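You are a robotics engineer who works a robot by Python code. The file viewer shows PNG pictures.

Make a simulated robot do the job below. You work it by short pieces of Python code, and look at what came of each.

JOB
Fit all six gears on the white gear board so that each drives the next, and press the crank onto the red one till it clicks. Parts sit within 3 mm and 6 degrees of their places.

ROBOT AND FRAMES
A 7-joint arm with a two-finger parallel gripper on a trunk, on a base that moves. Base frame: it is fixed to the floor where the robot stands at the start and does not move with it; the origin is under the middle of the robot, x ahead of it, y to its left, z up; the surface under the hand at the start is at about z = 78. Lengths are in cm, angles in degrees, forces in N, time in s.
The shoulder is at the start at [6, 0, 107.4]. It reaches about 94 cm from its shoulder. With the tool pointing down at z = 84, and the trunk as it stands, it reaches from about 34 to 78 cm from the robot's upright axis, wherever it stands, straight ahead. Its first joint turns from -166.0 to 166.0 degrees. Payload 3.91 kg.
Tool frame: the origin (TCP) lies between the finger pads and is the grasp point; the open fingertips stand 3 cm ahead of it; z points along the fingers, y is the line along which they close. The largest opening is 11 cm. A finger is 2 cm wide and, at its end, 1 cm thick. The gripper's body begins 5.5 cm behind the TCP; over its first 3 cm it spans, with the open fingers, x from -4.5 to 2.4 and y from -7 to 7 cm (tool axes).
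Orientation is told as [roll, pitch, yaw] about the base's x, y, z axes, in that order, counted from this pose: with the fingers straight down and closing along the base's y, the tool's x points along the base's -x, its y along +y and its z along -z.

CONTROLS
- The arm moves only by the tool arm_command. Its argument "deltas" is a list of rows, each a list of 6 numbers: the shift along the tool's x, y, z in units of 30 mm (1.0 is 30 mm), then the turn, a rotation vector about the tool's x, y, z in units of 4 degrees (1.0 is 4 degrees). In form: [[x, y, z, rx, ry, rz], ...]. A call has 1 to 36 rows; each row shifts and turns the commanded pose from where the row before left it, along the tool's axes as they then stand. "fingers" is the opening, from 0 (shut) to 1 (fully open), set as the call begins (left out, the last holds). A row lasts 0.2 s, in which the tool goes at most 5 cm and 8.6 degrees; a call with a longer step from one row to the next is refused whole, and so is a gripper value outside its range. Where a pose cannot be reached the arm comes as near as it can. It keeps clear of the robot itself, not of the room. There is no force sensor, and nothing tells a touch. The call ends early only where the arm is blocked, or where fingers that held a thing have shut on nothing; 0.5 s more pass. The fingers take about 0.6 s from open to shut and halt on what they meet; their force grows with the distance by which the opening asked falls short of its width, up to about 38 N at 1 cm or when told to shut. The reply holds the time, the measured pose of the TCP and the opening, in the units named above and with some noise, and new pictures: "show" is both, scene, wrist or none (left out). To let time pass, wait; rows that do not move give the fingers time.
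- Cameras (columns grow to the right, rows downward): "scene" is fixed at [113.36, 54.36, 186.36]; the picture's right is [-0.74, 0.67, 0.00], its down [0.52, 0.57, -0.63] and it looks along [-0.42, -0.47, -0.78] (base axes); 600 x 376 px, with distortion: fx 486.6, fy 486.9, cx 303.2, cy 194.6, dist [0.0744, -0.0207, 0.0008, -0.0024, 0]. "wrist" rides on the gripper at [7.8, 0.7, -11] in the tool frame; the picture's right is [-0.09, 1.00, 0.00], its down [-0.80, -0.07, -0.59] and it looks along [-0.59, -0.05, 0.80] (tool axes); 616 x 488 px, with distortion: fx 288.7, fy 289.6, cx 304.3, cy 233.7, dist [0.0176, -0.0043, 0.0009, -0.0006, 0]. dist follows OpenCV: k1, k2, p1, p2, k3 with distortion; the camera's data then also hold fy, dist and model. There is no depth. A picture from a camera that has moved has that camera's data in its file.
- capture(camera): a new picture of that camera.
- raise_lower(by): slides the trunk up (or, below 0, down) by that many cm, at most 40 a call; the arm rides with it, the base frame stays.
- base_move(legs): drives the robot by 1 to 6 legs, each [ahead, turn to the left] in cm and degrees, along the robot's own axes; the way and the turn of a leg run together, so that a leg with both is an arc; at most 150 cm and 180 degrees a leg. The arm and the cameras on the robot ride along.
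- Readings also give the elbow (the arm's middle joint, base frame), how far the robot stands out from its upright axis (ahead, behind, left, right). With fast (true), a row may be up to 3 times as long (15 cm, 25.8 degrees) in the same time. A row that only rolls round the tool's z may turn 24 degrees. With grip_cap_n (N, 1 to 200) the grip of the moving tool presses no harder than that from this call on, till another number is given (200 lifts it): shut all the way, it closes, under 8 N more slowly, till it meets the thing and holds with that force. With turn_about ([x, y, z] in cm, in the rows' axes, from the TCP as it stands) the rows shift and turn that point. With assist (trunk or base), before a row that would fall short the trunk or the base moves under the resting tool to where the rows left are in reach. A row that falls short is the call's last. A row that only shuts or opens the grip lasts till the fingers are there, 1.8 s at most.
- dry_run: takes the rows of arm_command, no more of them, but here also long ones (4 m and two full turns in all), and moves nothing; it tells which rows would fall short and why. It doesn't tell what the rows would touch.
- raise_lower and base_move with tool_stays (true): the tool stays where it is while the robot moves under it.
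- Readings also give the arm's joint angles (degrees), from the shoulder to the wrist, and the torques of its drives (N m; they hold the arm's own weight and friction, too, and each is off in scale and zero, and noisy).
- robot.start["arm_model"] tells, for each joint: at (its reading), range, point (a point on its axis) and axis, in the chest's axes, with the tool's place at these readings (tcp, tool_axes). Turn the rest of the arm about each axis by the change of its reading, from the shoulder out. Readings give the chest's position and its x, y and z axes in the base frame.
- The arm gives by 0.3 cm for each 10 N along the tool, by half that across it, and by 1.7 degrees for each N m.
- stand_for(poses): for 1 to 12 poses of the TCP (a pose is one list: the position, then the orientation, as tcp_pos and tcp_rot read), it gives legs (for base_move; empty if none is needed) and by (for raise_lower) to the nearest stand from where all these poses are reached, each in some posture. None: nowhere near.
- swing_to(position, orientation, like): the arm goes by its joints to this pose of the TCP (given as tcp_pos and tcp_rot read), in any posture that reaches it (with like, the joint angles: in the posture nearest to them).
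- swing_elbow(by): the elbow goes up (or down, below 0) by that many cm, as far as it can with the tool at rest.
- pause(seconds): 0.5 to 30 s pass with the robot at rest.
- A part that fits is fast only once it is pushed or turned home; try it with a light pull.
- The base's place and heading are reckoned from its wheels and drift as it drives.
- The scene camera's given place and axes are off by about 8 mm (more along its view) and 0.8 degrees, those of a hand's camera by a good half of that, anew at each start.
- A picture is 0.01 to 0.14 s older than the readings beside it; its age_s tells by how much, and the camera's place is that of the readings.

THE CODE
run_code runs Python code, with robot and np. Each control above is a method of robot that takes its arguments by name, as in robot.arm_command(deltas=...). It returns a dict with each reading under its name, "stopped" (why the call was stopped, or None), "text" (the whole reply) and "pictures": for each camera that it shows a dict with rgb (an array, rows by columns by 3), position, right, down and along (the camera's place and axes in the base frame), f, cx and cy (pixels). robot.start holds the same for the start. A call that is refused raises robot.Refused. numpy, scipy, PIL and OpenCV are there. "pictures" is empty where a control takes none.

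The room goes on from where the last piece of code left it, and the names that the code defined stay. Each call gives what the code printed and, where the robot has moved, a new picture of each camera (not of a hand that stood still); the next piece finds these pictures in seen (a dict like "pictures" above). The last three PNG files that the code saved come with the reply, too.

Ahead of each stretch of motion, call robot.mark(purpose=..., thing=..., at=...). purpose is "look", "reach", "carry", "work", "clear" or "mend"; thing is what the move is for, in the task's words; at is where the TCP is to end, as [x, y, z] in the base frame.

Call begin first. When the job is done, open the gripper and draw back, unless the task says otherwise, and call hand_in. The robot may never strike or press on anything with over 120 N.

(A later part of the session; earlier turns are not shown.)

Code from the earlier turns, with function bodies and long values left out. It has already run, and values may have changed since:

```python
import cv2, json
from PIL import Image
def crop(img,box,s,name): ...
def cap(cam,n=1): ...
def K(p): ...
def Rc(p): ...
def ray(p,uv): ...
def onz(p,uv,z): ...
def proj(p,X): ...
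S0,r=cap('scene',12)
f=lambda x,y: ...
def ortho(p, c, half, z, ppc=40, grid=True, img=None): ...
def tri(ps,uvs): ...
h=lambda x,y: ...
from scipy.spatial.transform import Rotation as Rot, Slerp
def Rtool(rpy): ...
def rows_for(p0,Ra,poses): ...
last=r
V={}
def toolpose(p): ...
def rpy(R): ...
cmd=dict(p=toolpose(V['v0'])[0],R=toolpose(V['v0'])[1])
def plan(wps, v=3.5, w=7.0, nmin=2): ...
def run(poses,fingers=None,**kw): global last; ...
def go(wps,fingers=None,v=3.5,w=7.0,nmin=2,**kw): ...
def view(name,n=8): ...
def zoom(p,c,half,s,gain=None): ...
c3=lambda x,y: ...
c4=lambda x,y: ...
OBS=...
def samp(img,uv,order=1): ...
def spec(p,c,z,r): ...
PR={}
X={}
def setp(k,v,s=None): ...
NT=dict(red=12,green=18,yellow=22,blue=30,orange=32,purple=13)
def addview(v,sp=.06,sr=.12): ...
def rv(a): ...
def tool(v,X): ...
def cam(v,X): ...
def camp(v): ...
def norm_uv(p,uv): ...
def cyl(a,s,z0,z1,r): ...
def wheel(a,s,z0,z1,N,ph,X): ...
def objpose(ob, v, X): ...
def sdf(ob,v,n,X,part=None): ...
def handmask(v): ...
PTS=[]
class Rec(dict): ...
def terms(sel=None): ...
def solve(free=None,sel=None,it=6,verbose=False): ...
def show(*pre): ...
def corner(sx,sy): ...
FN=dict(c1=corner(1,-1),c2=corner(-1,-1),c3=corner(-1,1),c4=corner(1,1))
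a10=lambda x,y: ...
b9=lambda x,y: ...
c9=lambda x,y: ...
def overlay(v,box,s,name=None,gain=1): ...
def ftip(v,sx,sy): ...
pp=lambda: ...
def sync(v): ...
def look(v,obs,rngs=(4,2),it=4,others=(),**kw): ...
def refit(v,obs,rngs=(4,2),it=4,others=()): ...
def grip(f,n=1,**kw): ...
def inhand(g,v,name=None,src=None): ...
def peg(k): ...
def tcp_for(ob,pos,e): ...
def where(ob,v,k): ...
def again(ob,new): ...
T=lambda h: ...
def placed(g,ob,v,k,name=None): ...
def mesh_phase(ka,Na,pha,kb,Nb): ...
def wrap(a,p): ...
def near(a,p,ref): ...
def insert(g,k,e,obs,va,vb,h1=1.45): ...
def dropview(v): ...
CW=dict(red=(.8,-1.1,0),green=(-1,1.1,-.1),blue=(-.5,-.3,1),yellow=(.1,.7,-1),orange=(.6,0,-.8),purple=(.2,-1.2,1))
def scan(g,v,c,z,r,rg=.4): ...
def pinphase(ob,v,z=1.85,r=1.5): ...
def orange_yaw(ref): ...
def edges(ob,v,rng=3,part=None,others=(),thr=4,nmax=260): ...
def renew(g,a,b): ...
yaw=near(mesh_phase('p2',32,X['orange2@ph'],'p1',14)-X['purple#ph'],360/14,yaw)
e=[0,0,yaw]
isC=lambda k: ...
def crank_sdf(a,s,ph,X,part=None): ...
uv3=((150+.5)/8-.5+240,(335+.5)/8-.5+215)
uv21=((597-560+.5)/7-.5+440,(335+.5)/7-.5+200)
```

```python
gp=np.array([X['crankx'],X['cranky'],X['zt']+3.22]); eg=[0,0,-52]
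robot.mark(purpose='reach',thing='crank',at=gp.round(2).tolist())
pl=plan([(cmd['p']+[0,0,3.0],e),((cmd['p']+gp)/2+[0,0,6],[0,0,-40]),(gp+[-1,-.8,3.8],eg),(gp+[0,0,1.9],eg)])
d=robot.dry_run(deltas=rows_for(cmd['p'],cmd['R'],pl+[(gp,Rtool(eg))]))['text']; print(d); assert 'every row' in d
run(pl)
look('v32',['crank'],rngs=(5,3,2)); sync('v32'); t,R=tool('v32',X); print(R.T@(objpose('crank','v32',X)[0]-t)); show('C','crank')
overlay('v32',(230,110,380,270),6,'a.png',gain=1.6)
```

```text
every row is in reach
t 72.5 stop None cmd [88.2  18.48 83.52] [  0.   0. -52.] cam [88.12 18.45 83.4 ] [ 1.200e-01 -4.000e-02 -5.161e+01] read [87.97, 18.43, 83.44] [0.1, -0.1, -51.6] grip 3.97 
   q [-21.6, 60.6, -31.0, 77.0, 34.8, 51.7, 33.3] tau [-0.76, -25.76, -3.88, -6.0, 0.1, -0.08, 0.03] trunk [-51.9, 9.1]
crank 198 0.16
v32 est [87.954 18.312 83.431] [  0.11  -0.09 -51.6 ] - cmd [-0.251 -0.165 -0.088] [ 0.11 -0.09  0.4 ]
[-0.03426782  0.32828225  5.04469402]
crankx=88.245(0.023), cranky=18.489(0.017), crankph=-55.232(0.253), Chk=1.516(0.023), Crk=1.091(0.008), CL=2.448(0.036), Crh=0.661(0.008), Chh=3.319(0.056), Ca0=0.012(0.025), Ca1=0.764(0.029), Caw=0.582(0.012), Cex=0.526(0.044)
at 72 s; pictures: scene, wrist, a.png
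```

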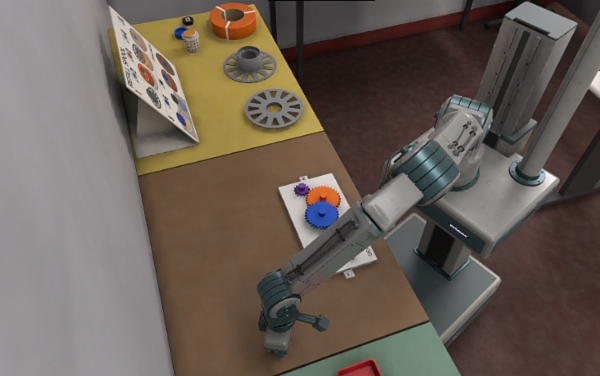

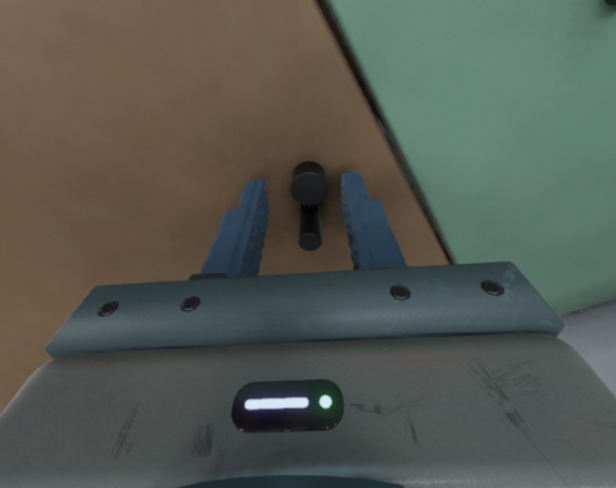

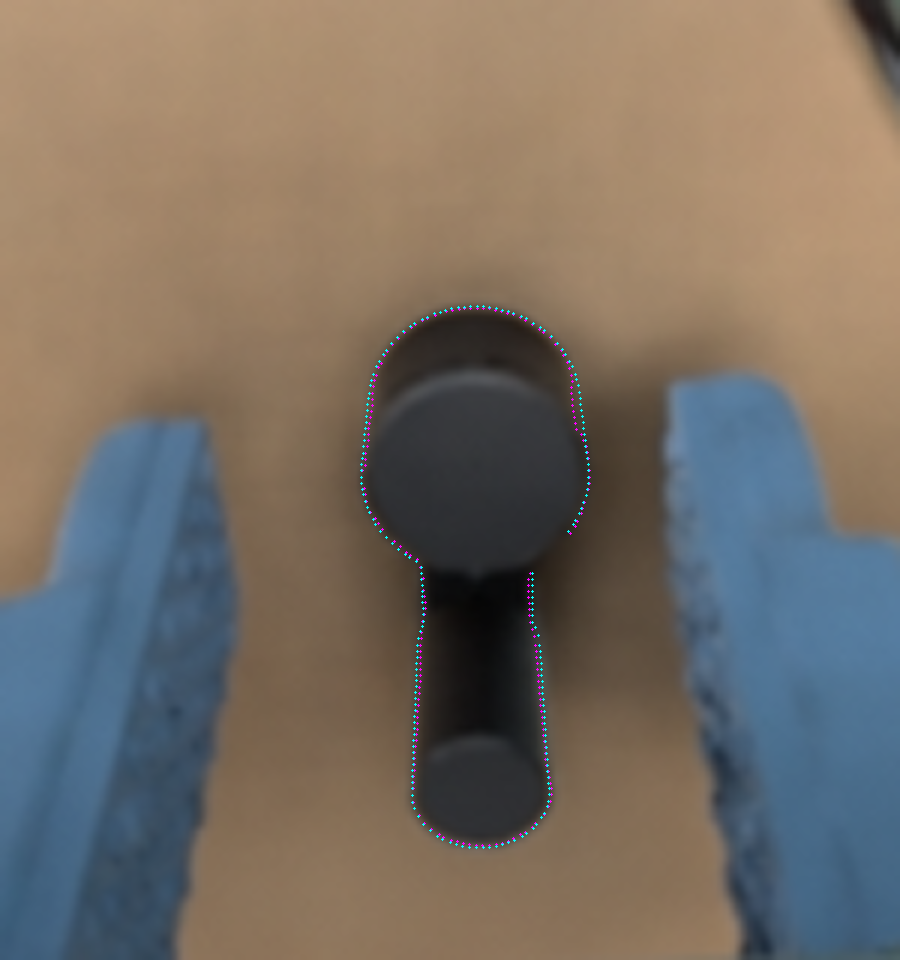

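```python
gp=np.array([X['crankx'],X['cranky'],X['zt']+3.2]); eg=[0,0,-54]
robot.mark(purpose='reach',thing='crank',at=gp.round(2).tolist())
run([(gp+[0,0,h],Rtool(eg)) for h in (1.2,.4,0)])
look('v33',['crank'],rngs=(4,3,2)); sync('v33'); t,R=tool('v33',X); l=R.T@(objpose('crank','v33',X)[0]-t); print(l)
assert abs(l[0])<.25 and abs(l[1])<.3
r=grip(0); inhand('crank','v33'); assert 1.6<r['grip_width']<2.5
e=[0,0,-30]; hv=tcp_for('crank#',peg('p6')+[0,0,4.5],e)
robot.mark(purpose='carry',thing='crank',at=tcp_for('crank#',peg('p6')+[0,0,3.5],e).round(2).tolist())
go([(cmd['p']+[-.5,0,3.5],eg),((cmd['p']+hv)/2+[0,0,4.2],[0,0,-42]),(hv+[1.5,.3,0.9],e),(hv,e)],v=3)
look('v34',['board','crank#','red@','green@','yellow1@','orange2@','blue@','purple@']); sync('v34'); show('crank#','red@'); where('crank#','v34','p6')
overlay('v34',(0,0,450,280),3,'a.png'); overlay('v34',(230,110,380,280),6,'b.png',gain=1.4)
```

```text
t 73.3 stop None cmd [88.24 18.49 81.59] [  0.   0. -54.] cam [88.34 18.53 81.63] [ -0.3   -0.06 -54.24] read [88.35, 18.66, 81.69] [-0.1, -0.1, -54.1] grip 3.97 
   q [-21.4, 63.0, -30.9, 75.6, 35.6, 51.2, 35.9] tau [0.02, -25.36, -4.06, -6.27, 0.05, 0.05, 0.13] trunk [-51.9, 9.1]
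crank 175 0.21
v33 est [88.176 18.436 81.715] [ -0.24  -0.08 -54.2 ] - cmd [-0.069 -0.053  0.128] [-0.24 -0.08 -0.2 ]
[0.00989433 0.12776289 3.3274473 ]
t 73.9 stop None cmd [88.18 18.44 81.71] [ -0.24  -0.08 -54.2 ] cam [88.37 18.54 81.63] [ -0.3   -0.06 -54.26] read [88.37, 18.68, 81.68] [-0.1, -0.1, -54.1] grip 2.06 
   q [-21.4, 63.0, -30.9, 75.5, 35.6, 51.2, 36.0] tau [-0.23, -25.59, -4.18, -5.81, 0.01, -0.04, 0.06] trunk [-51.9, 9.1]
in hand [0.01  0.128 3.327]
t 77.3 stop None cmd [59.47 11.7  87.26] [  0.   0. -30.] cam [59.62 12.02 86.91] [  0.11  -0.11 -29.99] read [59.55, 11.93, 87.17] [0.1, -0.3, -30.0] grip 2.06 
   q [-15.4, 27.1, -22.5, 138.2, 32.2, 18.9, -5.8] tau [-0.73, -14.68, -1.41, -3.79, -0.09, 0.07, 0.12] trunk [-51.9, 9.1]
board 120 0.21; crank# 112 0.17; red@ 167 0.25; green@ 40 0.84; yellow1@ 250 0.32; orange2@ 129 0.29; blue@ 333 0.30; purple@ 98 0.30
v34 est [59.713 11.964 87.045] [  0.05  -0.11 -30.02] - cmd [ 0.241  0.265 -0.216] [ 0.05 -0.11 -0.02]
red@x=59.466(0.009), red@y=11.757(0.007), red@z=0.044(0.008), red@ph=-28.616(0.046), crank#x=-0.069(0.024), crank#y=0.074(0.020), crank#z=3.324(0.038), crank#a=0.010(0.272), crank#b=-0.136(0.671), crank#ph=-0.444(0.528)
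crank# rel peg [0.347 0.285 4.289] tilt [  0.06  -0.25 -30.02]
at 77 s; pictures: scene, wrist, a.png, b.png
```

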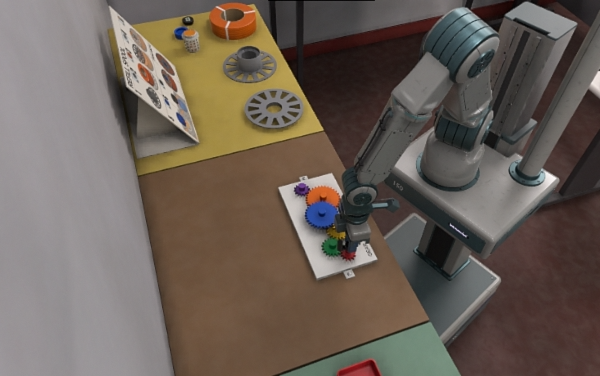

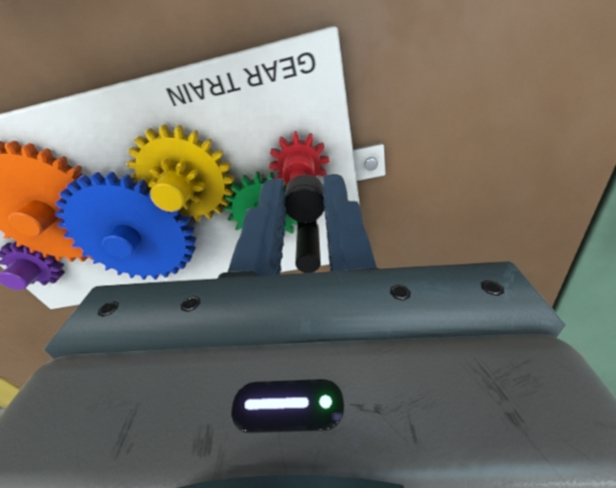

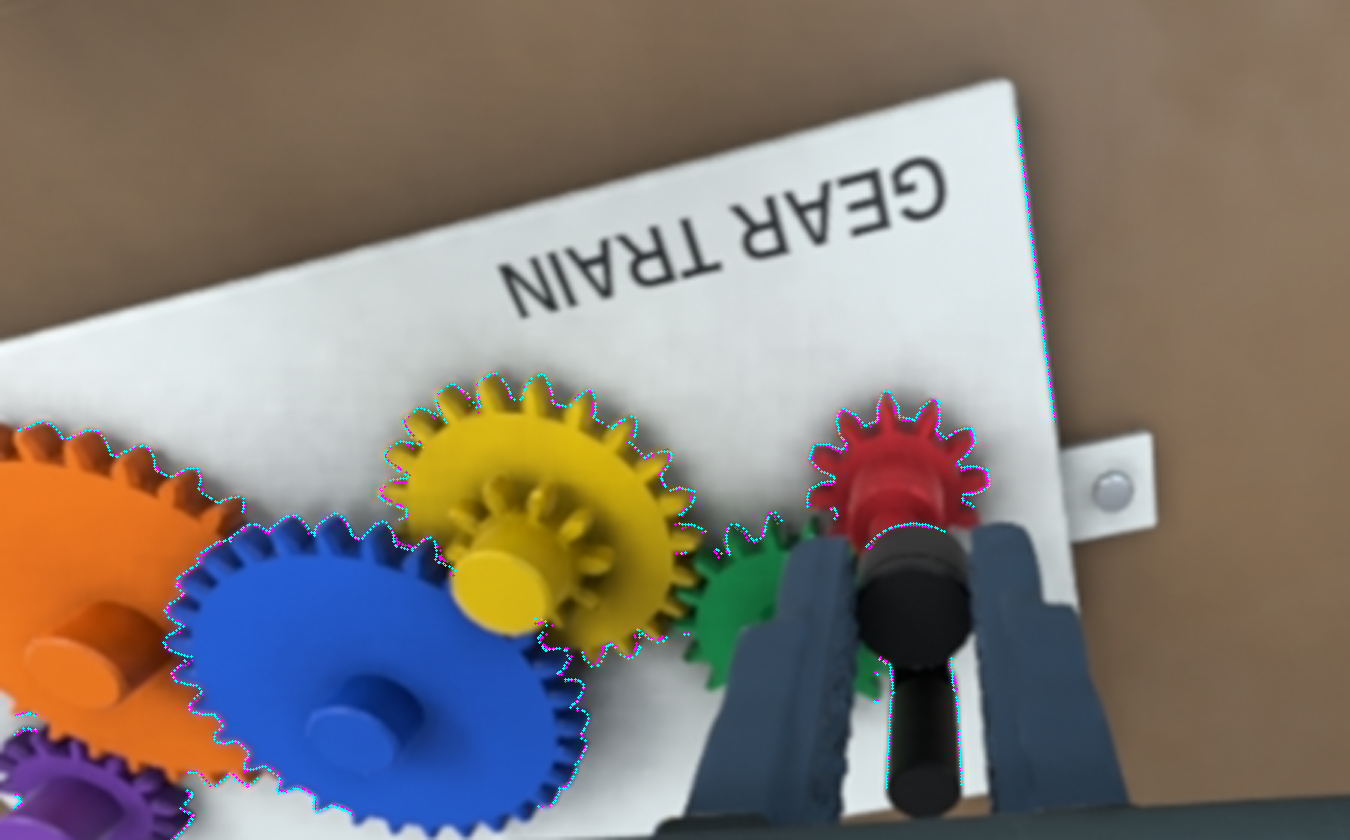

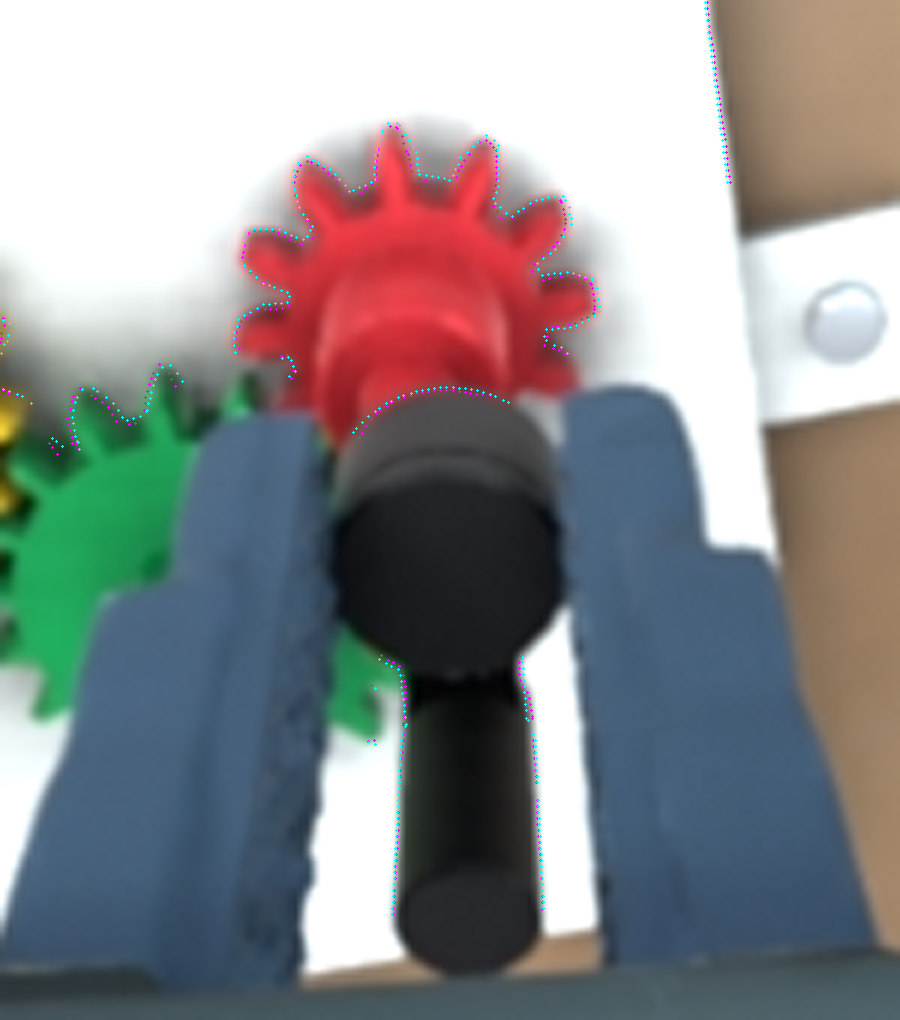

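```python
hold=np.array([-0.04,0.06,3.33])
TC=lambda h:np.array([X['red@x']-.01,X['red@y']-.01,X['zt']+X['hb']+h])-Rtool(e)@hold
run([(TC(h),Rtool(e)) for h in (4.05,3.85,3.65,3.4,3.2)])
GE=['board','red@','yellow1@','orange2@','blue@']
again('crank#','crank1#'); look('v35',GE+['crank1#']); print((tool('v35',X)[0]-cmd['p']).round(3)); show('crank1#'); where('crank1#','v35','p6'); print(objpose('red@','v35',X)[0]-peg('p6'))
overlay('v35',(230,110,380,280),6,'b.png',gain=1.2)
```

```text
t 78.6 stop None cmd [59.39 11.71 85.96] [  0.   0. -30.] cam [59.29 11.68 85.92] [ -0.04  -0.25 -30.03] read [59.23, 11.8, 86.17] [0.0, -0.3, -30.0] grip 2.06 
   q [-12.9, 28.5, -20.1, 138.6, 33.8, 16.9, -7.7] tau [-0.11, -14.76, -0.65, -3.31, 0.13, -0.12, 0.04] trunk [-51.9, 9.1]
board 126 0.12; red@ 143 0.31; yellow1@ 239 0.30; orange2@ 192 0.31; blue@ 287 0.28; crank1# 106 0.17
[-0.006  0.043  0.122]
crank1#x=0.058(0.047), crank1#y=0.069(0.022), crank1#z=3.302(0.093), crank1#a=0.363(0.347), crank1#b=-0.207(1.555), crank1#ph=0.369(0.587)
crank1# rel peg [-0.094  0.134  3.352] tilt [  0.37  -0.29 -30.03]
[-0.00858254  0.04285833  0.05461335]
at 79 s; pictures: scene, wrist, b.png
```

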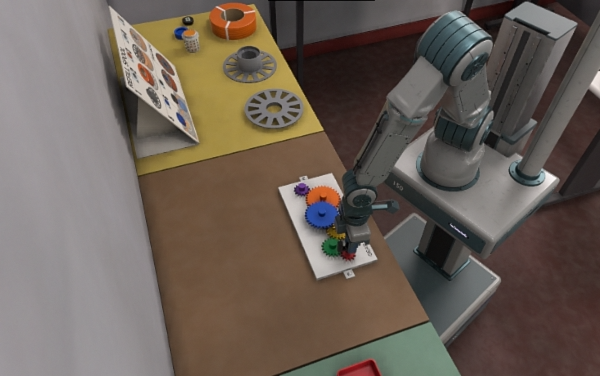

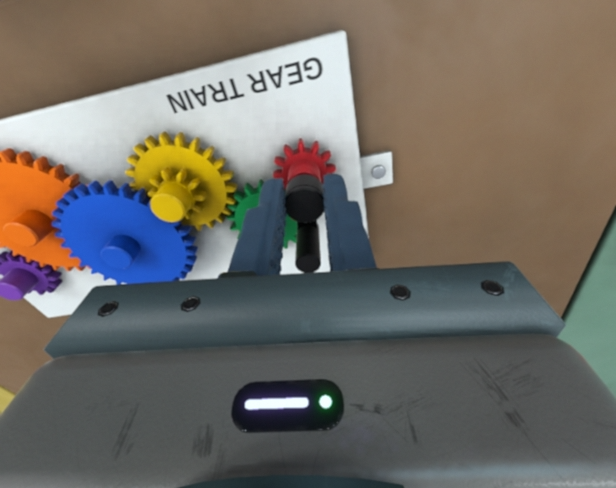

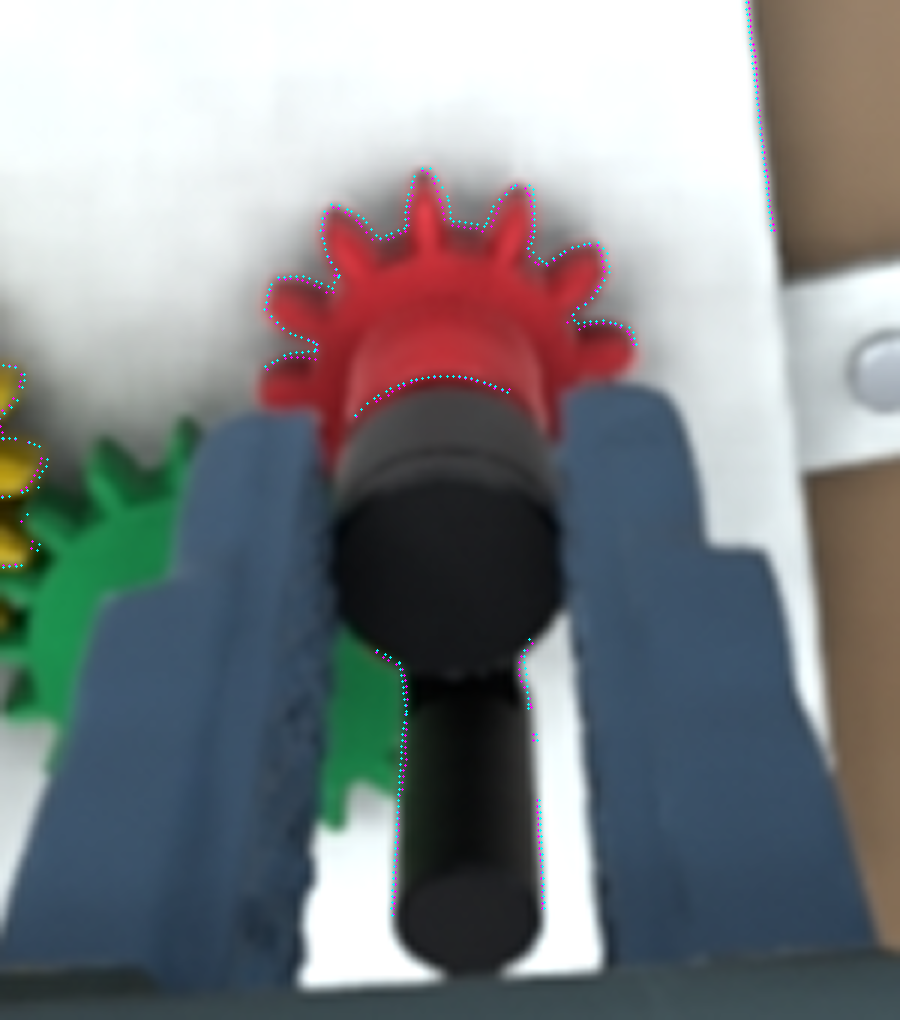

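```python
AM=robot.start['arm_model']
def jac(q):
    P_=np.array(AM['point']);A_=np.array(AM['axis']);t=np.array(AM['tcp']); dq=np.radians(np.array(q)-AM['at'])
    for i in range(7):
        R=Rot.from_rotvec(A_[i]*dq[i]).as_matrix(); o=P_[i].copy()
        P_[i+1:]=(P_[i+1:]-o)@R.T+o; A_[i+1:]=A_[i+1:]@R.T; t=R@(t-o)+o
    return np.cross(A_,t+[0,0,-3]-P_)
tau0=np.array([-0.2,-15.2,-0.8,-3.3,0.05,-0.05,0.05])
def force(r): return -np.linalg.lstsq(jac(r['joint angles']),np.array(r['joint torques'])-tau0,rcond=None)[0]
def slip(v,ref='v34'):
    a=V[ref]['f32'][183:276,296:320].mean(2); b=V[v]['f32'][173:286,290:326].mean(2)
    a=cv2.resize(a[:42],None,fx=8,fy=8,interpolation=cv2.INTER_CUBIC); b=cv2.resize(b[:62],None,fx=8,fy=8,interpolation=cv2.INTER_CUBIC)
    m=cv2.matchTemplate(b,a,cv2.TM_CCOEFF_NORMED); _,mx,_,loc=cv2.minMaxLoc(m); return loc[0]/8-6,loc[1]/8-10,round(mx,2)
def state(v):
    view(v); addview(v); refit(v,GE,others=['crank#'])
    t,R=tool(v,X); print('lag',(t-cmd['p']).round(3),'hub rel peg',(t+R@hold-peg('p6')).round(3),'force',force(last).round(1),'slip px',slip(v))
    Image.fromarray(zoom(V[v],(305,200),80,6,1.2)[0]).save('b.png')
print(slip('v35'),force(last))
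robot.mark(purpose='work',thing='crank',at=TC(2.5).round(2).tolist())
run([(TC(h),Rtool(e)) for h in (2.95,2.7,2.5,2.35)])
state('v36')
```

```text
(0.0, 0.125, 0.99) [-0.0040252   0.00010522  0.01740406]
t 79.5 stop None cmd [59.38 11.71 85.11] [  0.   0. -30.] cam [59.33 11.67 85.42] [-3.000e-02 -3.800e-01 -3.019e+01] read [59.15, 11.78, 85.51] [0.0, -0.4, -30.2] grip 2.06 
   q [-11.6, 29.4, -18.6, 138.6, 34.7, 15.6, -8.5] tau [-0.74, -12.47, -0.28, -2.79, 0.16, -0.1, 0.03] trunk [-51.9, 9.1]
board 131 0.10; red@ 126 0.24; yellow1@ 243 0.31; orange2@ 176 0.30; blue@ 278 0.27
lag [-0.048 -0.002  0.328] hub rel peg [-0.056  0.024  2.672] force [-0.  -0.   0.1] slip px (0.125, 0.125, 0.99)
at 79 s; pictures: scene, wrist, b.png
```

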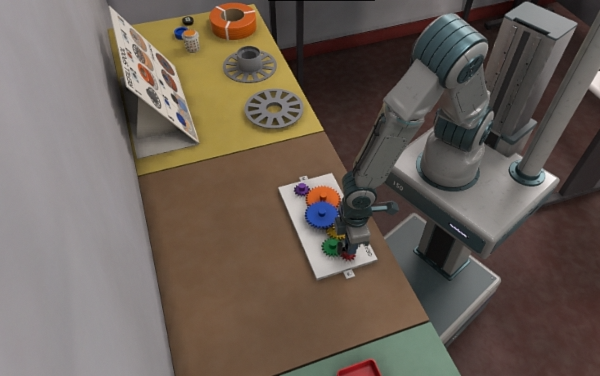

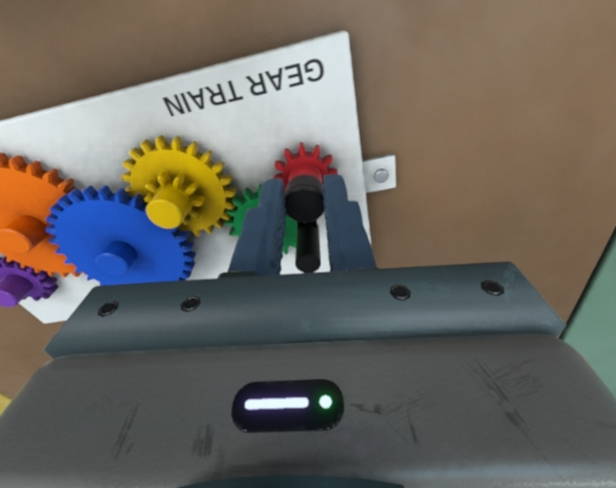

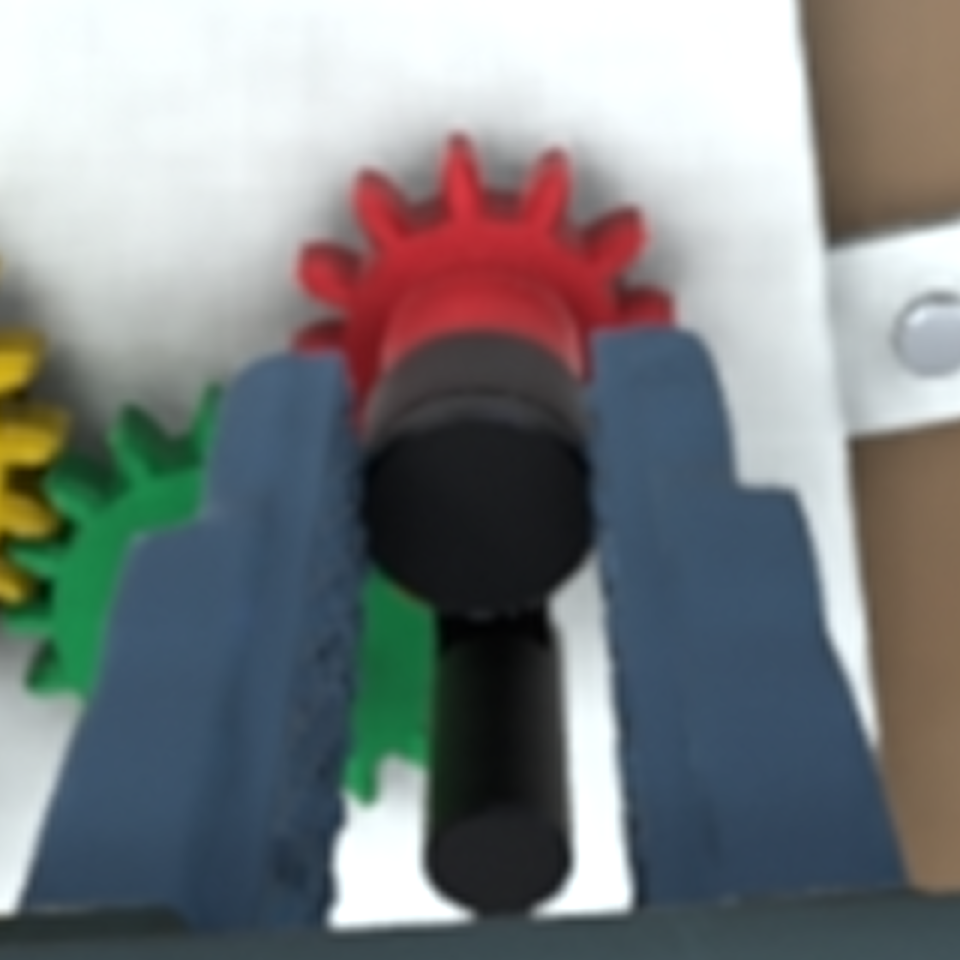

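```python
def force(r): return -100*np.linalg.lstsq(jac(r['joint angles']),np.array(r['joint torques'])-tau0,rcond=None)[0]
print(force(last))
def dz(*ds,**kw):
    p0=cmd['p'].copy(); return run([(p0+[0,0,d],cmd['R'].copy()) for d in ds],**kw)
dz(-.25,-.5,-.7)
state('v37')
```

```text
[-1.07828502 -0.73083074  9.45269181]
t 80.4 stop None cmd [59.38 11.71 84.41] [  0.   0. -30.] cam [59.24 11.76 85.13] [  0.3   -0.69 -30.24] read [59.17, 11.69, 85.23] [0.4, -0.7, -30.2] grip 2.08 
   q [-10.6, 29.6, -17.7, 138.7, 35.4, 14.9, -9.2] tau [-0.32, -6.32, -0.09, -1.04, 0.01, -0.22, 0.06] trunk [-51.9, 9.1]
board 130 0.07; red@ 126 0.23; yellow1@ 249 0.25; orange2@ 167 0.24; blue@ 278 0.26
lag [-0.057 -0.006  0.921] hub rel peg [-0.037  0.02   2.567] force [-1.7  0.7 28.9] slip px (0.25, 0.875, 0.98)
at 80 s; pictures: scene, wrist, b.png
```

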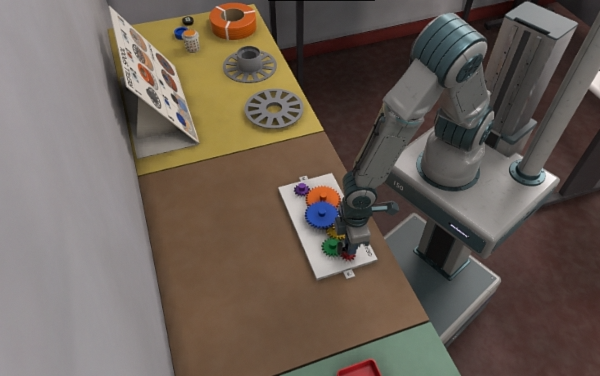

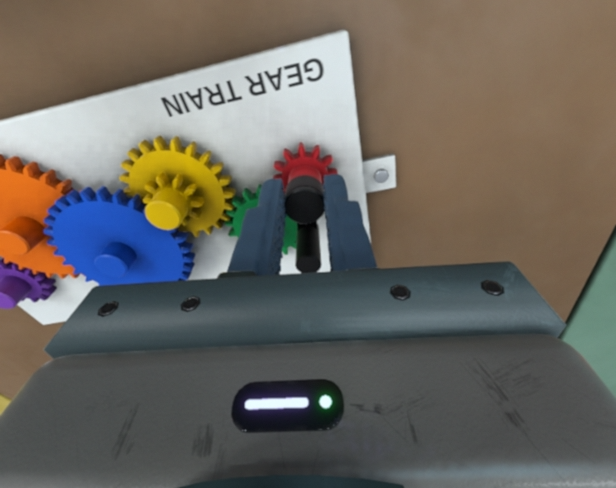

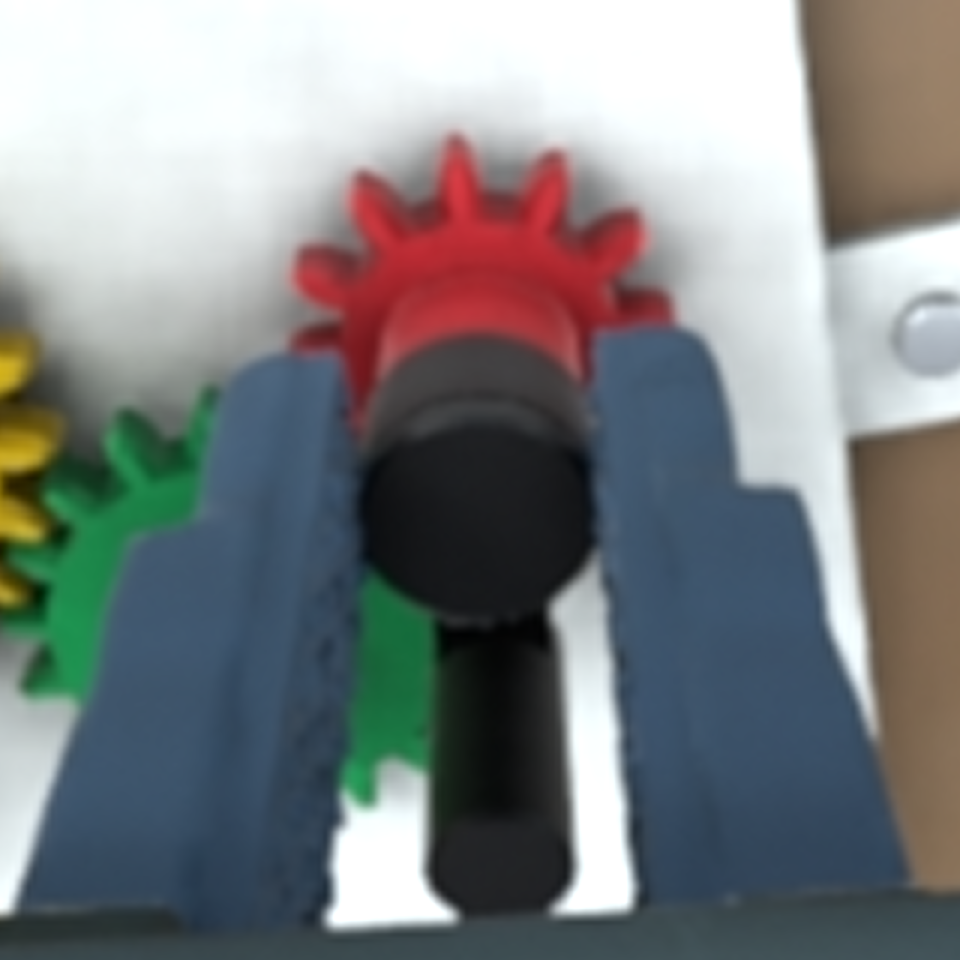

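```python
robot.mark(purpose='work',thing='crank',at=(cmd['p']+[0,0,1.35]).round(2).tolist())
dz(.5,.9,1.15,1.35)
renew('red','@','1@'); PR['red1@z']=(.2,.5); X['red1@z']=.2
GE=['board','red1@','yellow1@','orange2@','blue@']
state('v38'); print(objpose('red1@','v38',X)[0]-peg('p6'))
def redshift(v,ref):
    g=lambda p:p['f32']@np.array(CW['red'],np.float32)
    a=cv2.resize(g(V[ref])[138:170,274:336],None,fx=8,fy=8,interpolation=cv2.INTER_CUBIC); b=cv2.resize(g(V[v])[128:180,268:342],None,fx=8,fy=8,interpolation=cv2.INTER_CUBIC)
    _,mx,_,loc=cv2.minMaxLoc(cv2.matchTemplate(b,a,cv2.TM_CCOEFF_NORMED)); return loc[0]/8-6,loc[1]/8-10,round(mx,2)
for v in('v35','v36','v37','v38'): print(v,redshift(v,'v36'),slip(v,'v36'))
Image.fromarray(np.hstack([zoom(V[v],(305,190),70,5,1.2)[0] for v in('v37','v38')])).save('b.png')
```

```text
t 81.6 stop None cmd [59.38 11.71 85.76] [  0.   0. -30.] cam [59.27 11.6  85.88] [  0.15  -0.29 -30.05] read [59.14, 11.77, 85.79] [-0.1, -0.4, -30.1] grip 2.05 
   q [-13.4, 29.1, -20.7, 138.6, 36.4, 16.7, -10.3] tau [-0.29, -15.31, -0.94, -3.21, 0.0, 0.0, 0.05] trunk [-51.9, 9.1]
board 128 0.06; red1@ 125 0.19; yellow1@ 240 0.27; orange2@ 186 0.20; blue@ 285 0.24
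lag [-0.019 -0.014 -0.003] hub rel peg [-0.025  0.009  2.976] force [ 0.3  0.  -0.6] slip px (0.25, 1.5, 0.99)
[-0.02127178  0.02075856  0.55984159]
v35 (-1.0, -4.25, 0.99) (0.0, 0.0, 1.0)
v36 (0.0, 0.0, 1.0) (0.0, 0.0, 1.0)
v37 (-0.375, 0.375, 1.0) (0.125, 0.875, 0.99)
v38 (-0.5, 0.5, 1.0) (0.125, 1.375, 0.99)
at 82 s; pictures: scene, wrist, b.png
```

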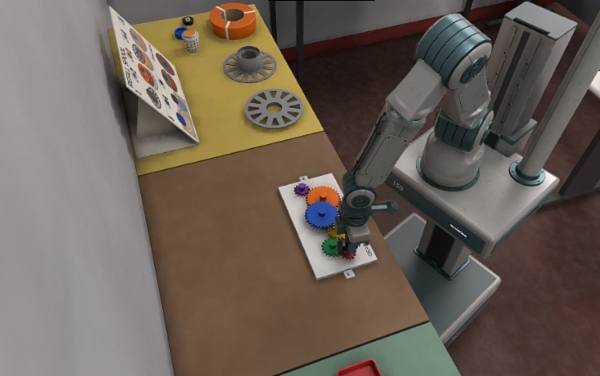

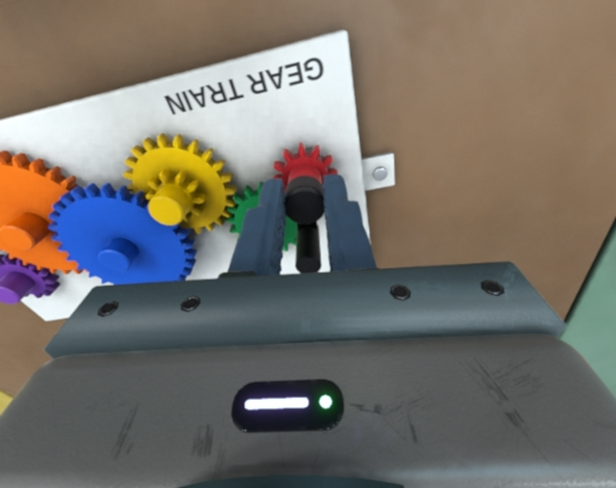

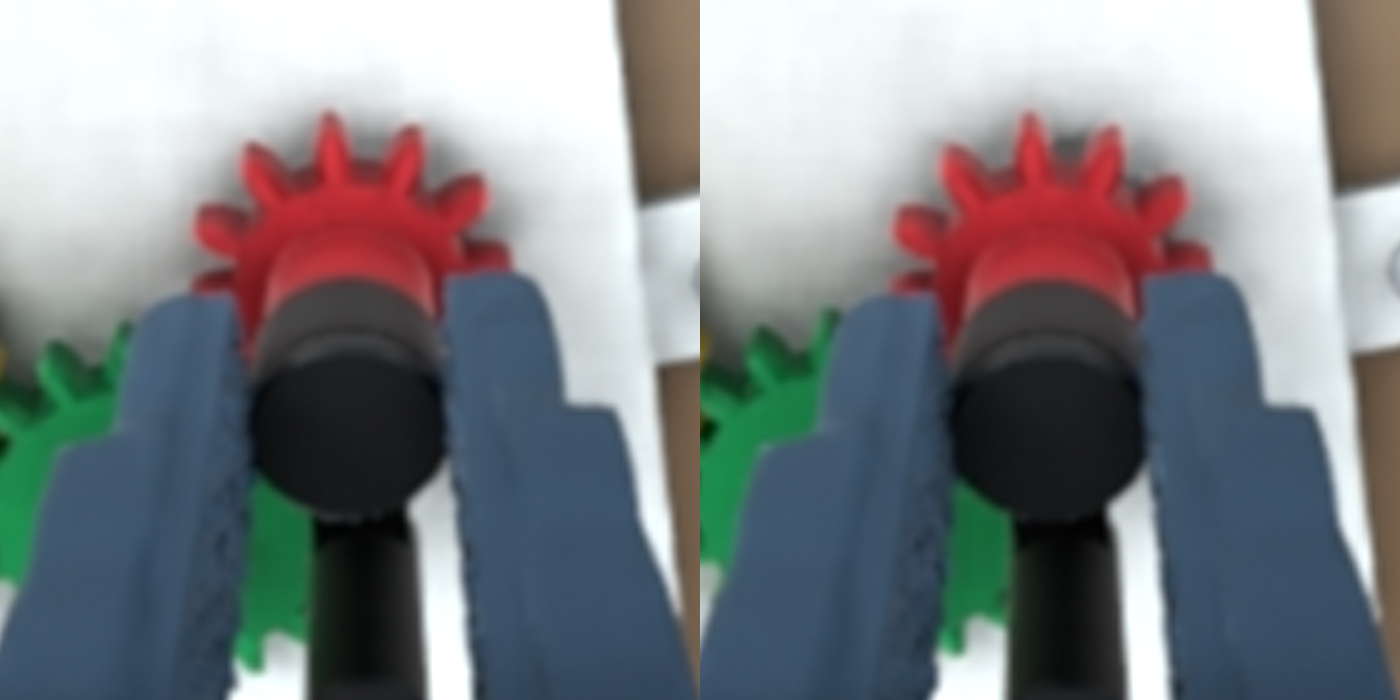

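```python
robot.mark(purpose='work',thing='crank',at=(cmd['p']+[0,0,-.6]).round(2).tolist())
r=dz(-.3,-.55,-.7); print(force(r))
assert force(r)[2]<20
robot.mark(purpose='clear',thing='crank',at=[54,3,98])
grip(0.4)
go([(cmd['p']+[0,0,4.5],e),([54,3,98],[0,0,-25])],v=3)
for g,a in dict(red='@',green='@',yellow='1@',orange='2@',blue='@',purple='@').items():
    renew(g,a,'9@'); PR[g+'9@z']=(0.05,.4)
setp('crank9@x',X['p6x'],.2); setp('crank9@y',X['p6y'],.2); setp('crank9@z',2.6,.4); setp('crank9@ph',-30,5)
look('v39',['board']+[g+'9@' for g in list(NT)+['crank']],rngs=(4,3,2))
for g,k in dict(red='p6',green='p5',yellow='p4',blue='p3',orange='p2',purple='p1',crank='p6').items(): print(g,(objpose(g+'9@','v39',X)[0]-peg(k)).round(2),round(X[g+'9@ph'],1))
crop(V['v39']['rgb'],(100,30,500,260),4,'a.png')
S1,_=cap('scene',8); crop(S1['rgb'],(265,150,395,290),8,'b.png')
```

```text
t 82.4 stop None cmd [59.38 11.71 85.06] [  0.   0. -30.] cam [59.23 11.65 85.16] [  0.19  -0.41 -29.98] read [59.3, 11.64, 85.35] [0.1, -0.5, -30.1] grip 2.05 
   q [-12.0, 29.8, -19.3, 138.6, 37.3, 15.6, -11.2] tau [0.15, -12.62, -0.59, -2.62, 0.11, -0.27, 0.02] trunk [-51.9, 9.1]
[-0.52986806  0.74489936  8.51536745]
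t 83.0 stop None cmd [59.38 11.71 85.06] [  0.   0. -30.] cam [59.29 11.76 85.1 ] [  0.36   0.06 -30.15] read [59.29, 11.63, 85.11] [0.2, -0.1, -30.1] grip 4.43 
   q [-11.5, 30.2, -18.9, 138.4, 37.5, 15.8, -11.5] tau [-0.26, -15.08, -1.2, -3.19, 0.0, 0.07, 0.11] trunk [-51.9, 9.1]
t 85.1 stop None cmd [54.  3. 98.] [  0.   0. -25.] cam [54.02  2.89 98.2 ] [ 8.000e-02  2.000e-02 -2.514e+01] read [53.96, 2.97, 98.16] [0.1, -0.1, -25.2] grip 4.43 
   q [-19.4, 6.1, -44.3, 140.3, 7.4, 35.5, -5.9] tau [-0.56, -7.6, -0.09, -5.89, -0.11, 0.02, 0.1] trunk [-51.9, 9.1]
board 260 0.05; red9@ 98 0.19; green9@ 135 0.31; yellow9@ 224 0.22; blue9@ 368 0.25; orange9@ 260 0.23; purple9@ 122 0.29; crank9@ 79 0.09
red [0.01 0.02 0.12] -28.3
green [0.08 0.06 0.06] -9.2
yellow [ 0.03 -0.02  0.11] 4.1
blue [0.01 0.02 0.19] -3.8
orange [-0.02  0.01  0.1 ] -5.7
purple [ 0.02 -0.03 -0.01] 17.9
crank [-0.09 -0.03  2.86] -30.4
at 85 s; pictures: scene, wrist, a.png, b.png
```

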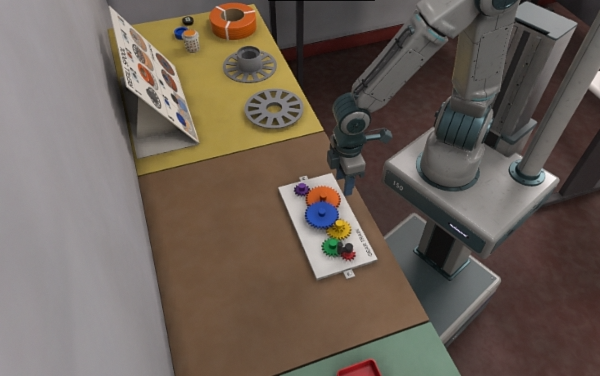

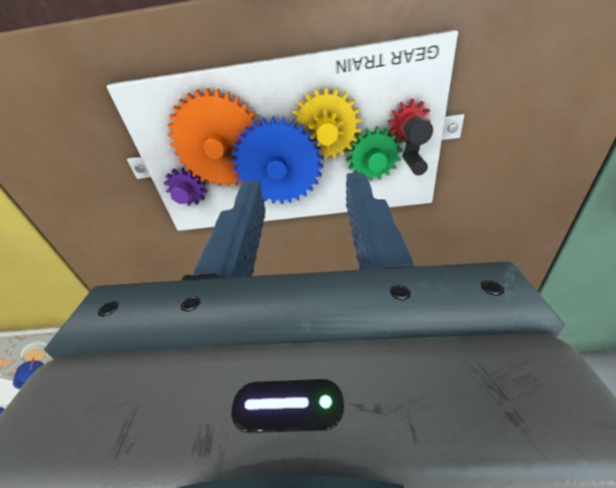

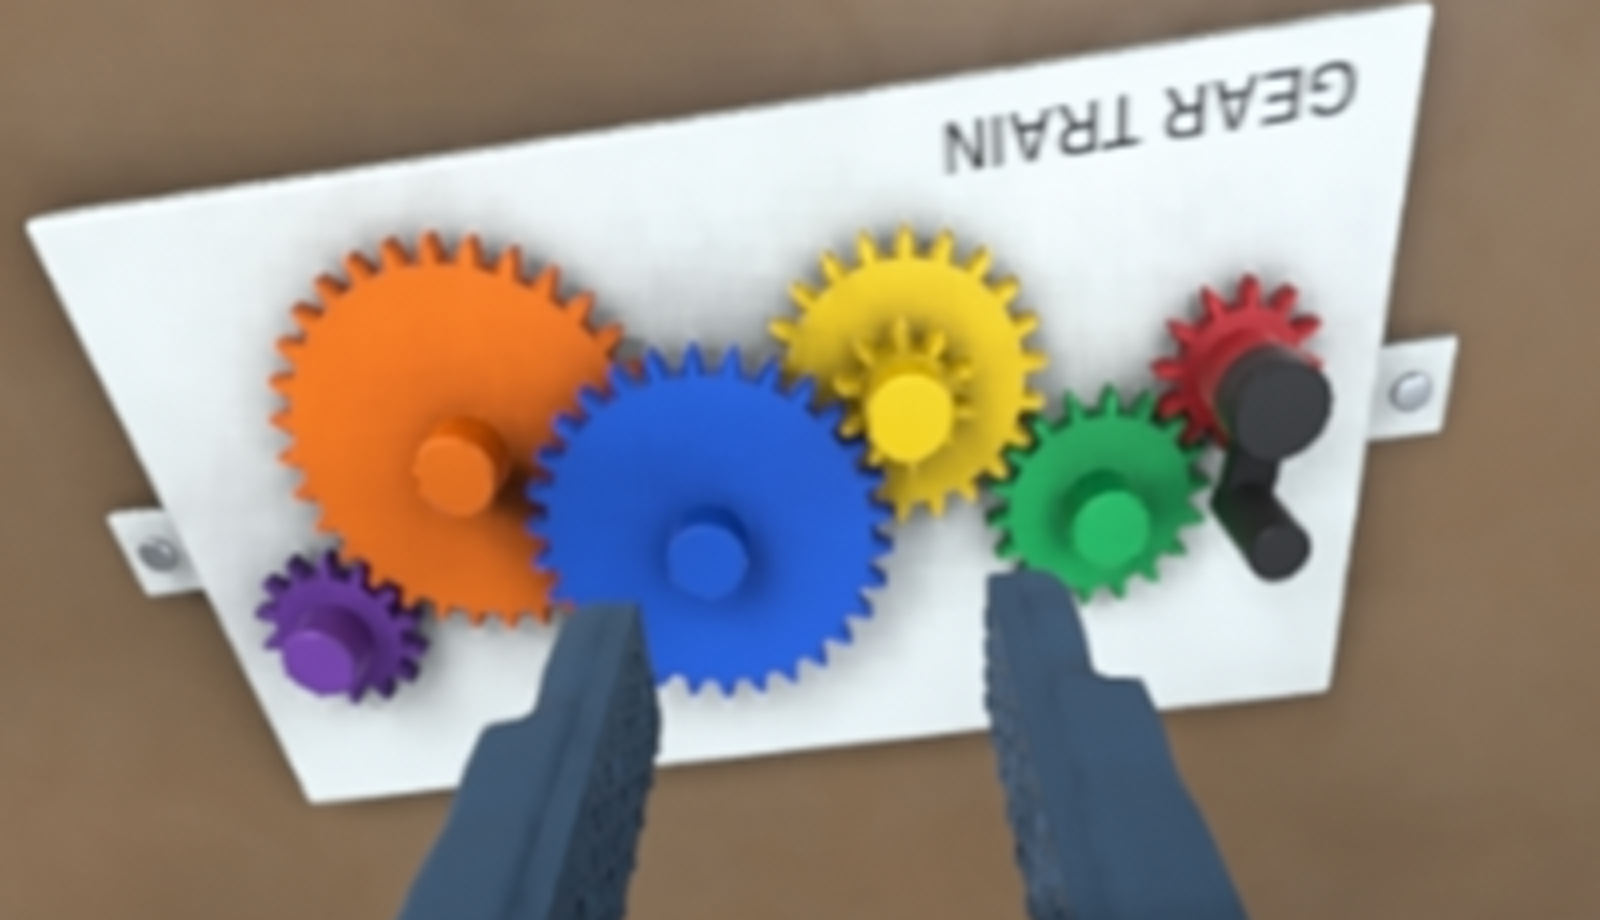

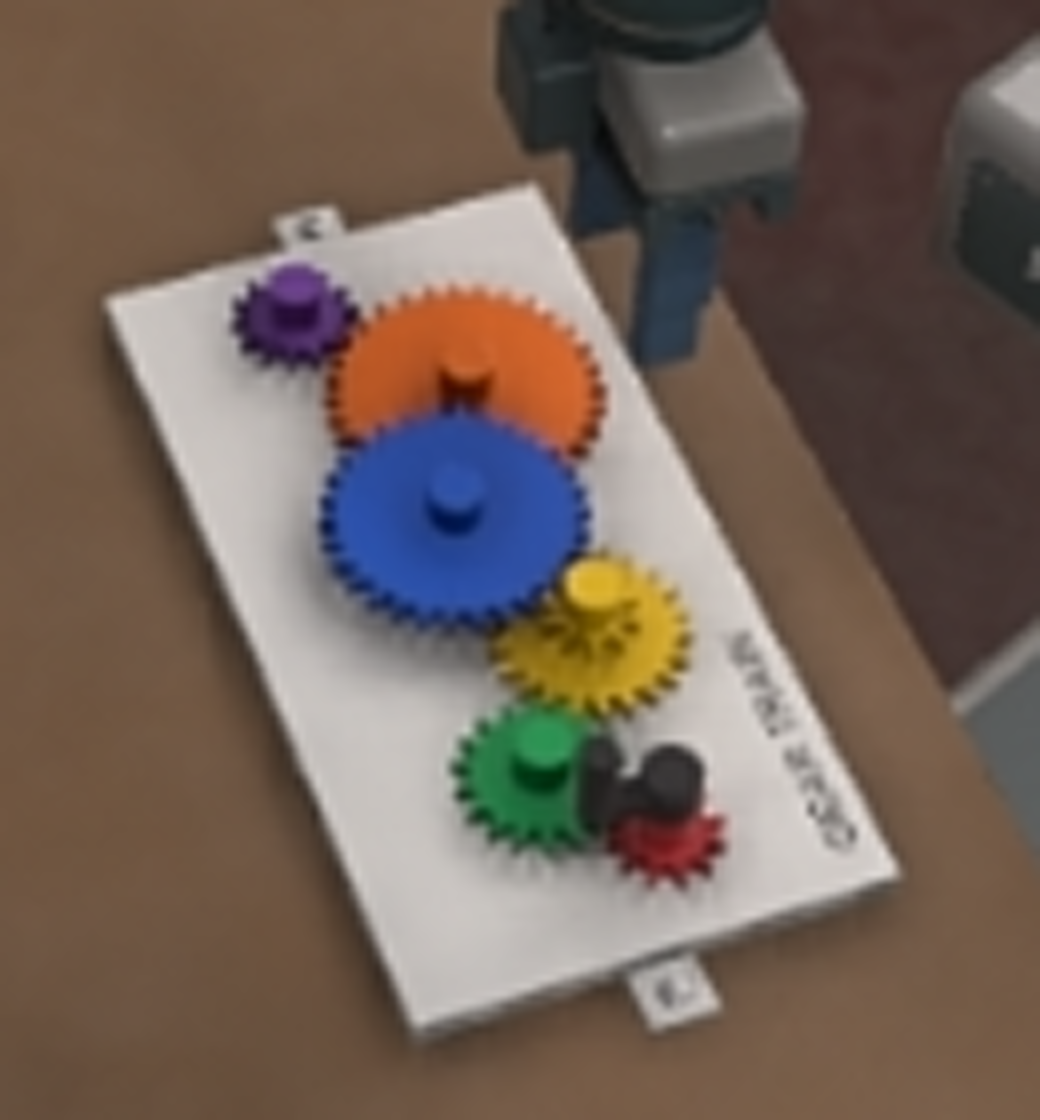

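```python
V['s1']=S1; addview('s1')
c8=lambda x,y:((x+.5)/8-.5+265,(y+.5)/8-.5+150); a4=lambda x,y:((x+.5)/4-.5+100,(y+.5)/4-.5+30)
for nm,s_,w_,k in [('crank top',(671,775),(1279,405),'p6'),('green top',(545,737),(1111,528),'p5'),('purple top',(294,284),(319,663),'p1'),('yellow top',(595,576),(909,416),'p4'),('blue top',(454,483),(707,560),'p3')]:
    print(nm,(tri([camp('s1'),camp('v39')],[c8(*s_),a4(*w_)])-peg(k)).round(2))
print('crank height',X['Chk'],'crank top on table',(tri([camp('s0'),camp('v3'),camp('v21')],[OBS['s0']['crank'],OBS['v3']['crank'],((1183+.5)/3-.5+100,(703+.5)/3-.5)])[2]-X['zt']).round(2),'green top on table',(tri([camp('s0'),camp('v2')],[OBS['s0']['green'],OBS['v2']['green']])[2]-X['zt']).round(2))
Image.fromarray(cv2.resize(np.clip(np.abs(S1['f32']-S0['f32'])*3,0,255).astype(np.uint8),None,fx=2,fy=2)).save('a.png')
```

```text
crank top [-0.03 -0.01  3.91]
green top [-0.12  0.03  2.74]
purple top [0.02 0.   2.47]
yellow top [-0.14 -0.04  3.68]
blue top [-0.02 -0.03  3.45]
crank height 1.5287660697526373 crank top on table 1.41 green top on table 2.63
at 85 s; pictures: a.png
```

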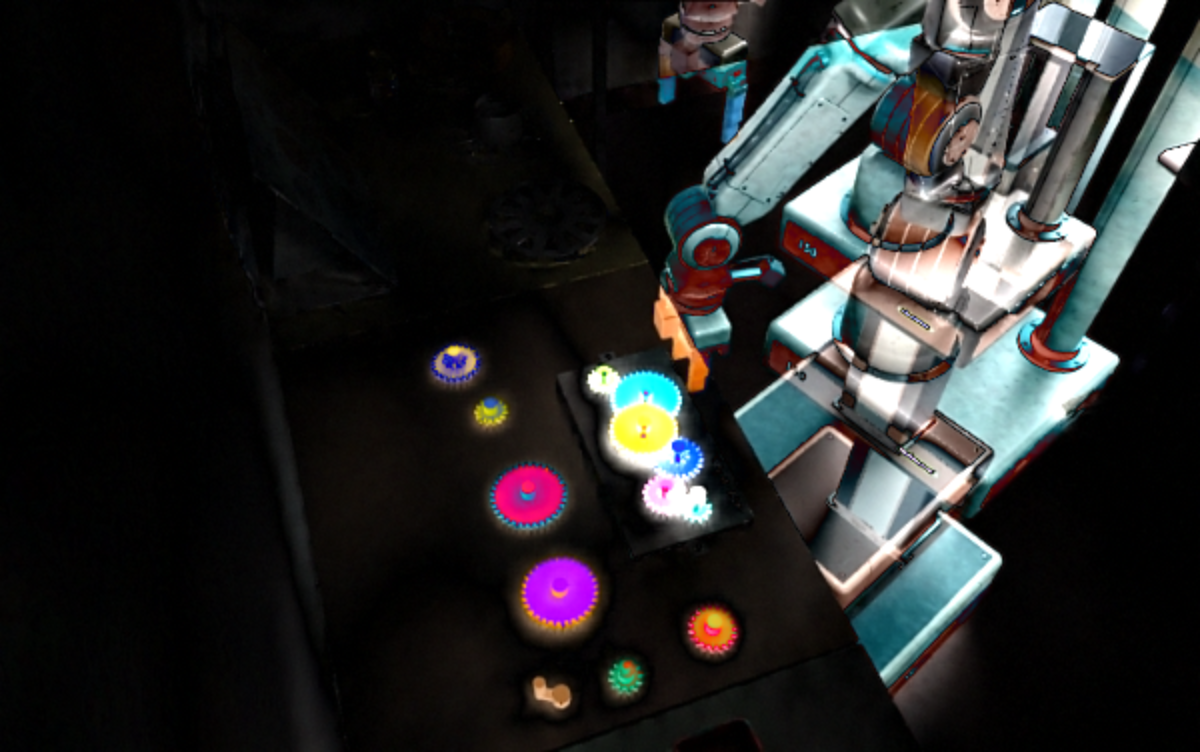

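Request:
hand_in()

```text
Handed in.
```

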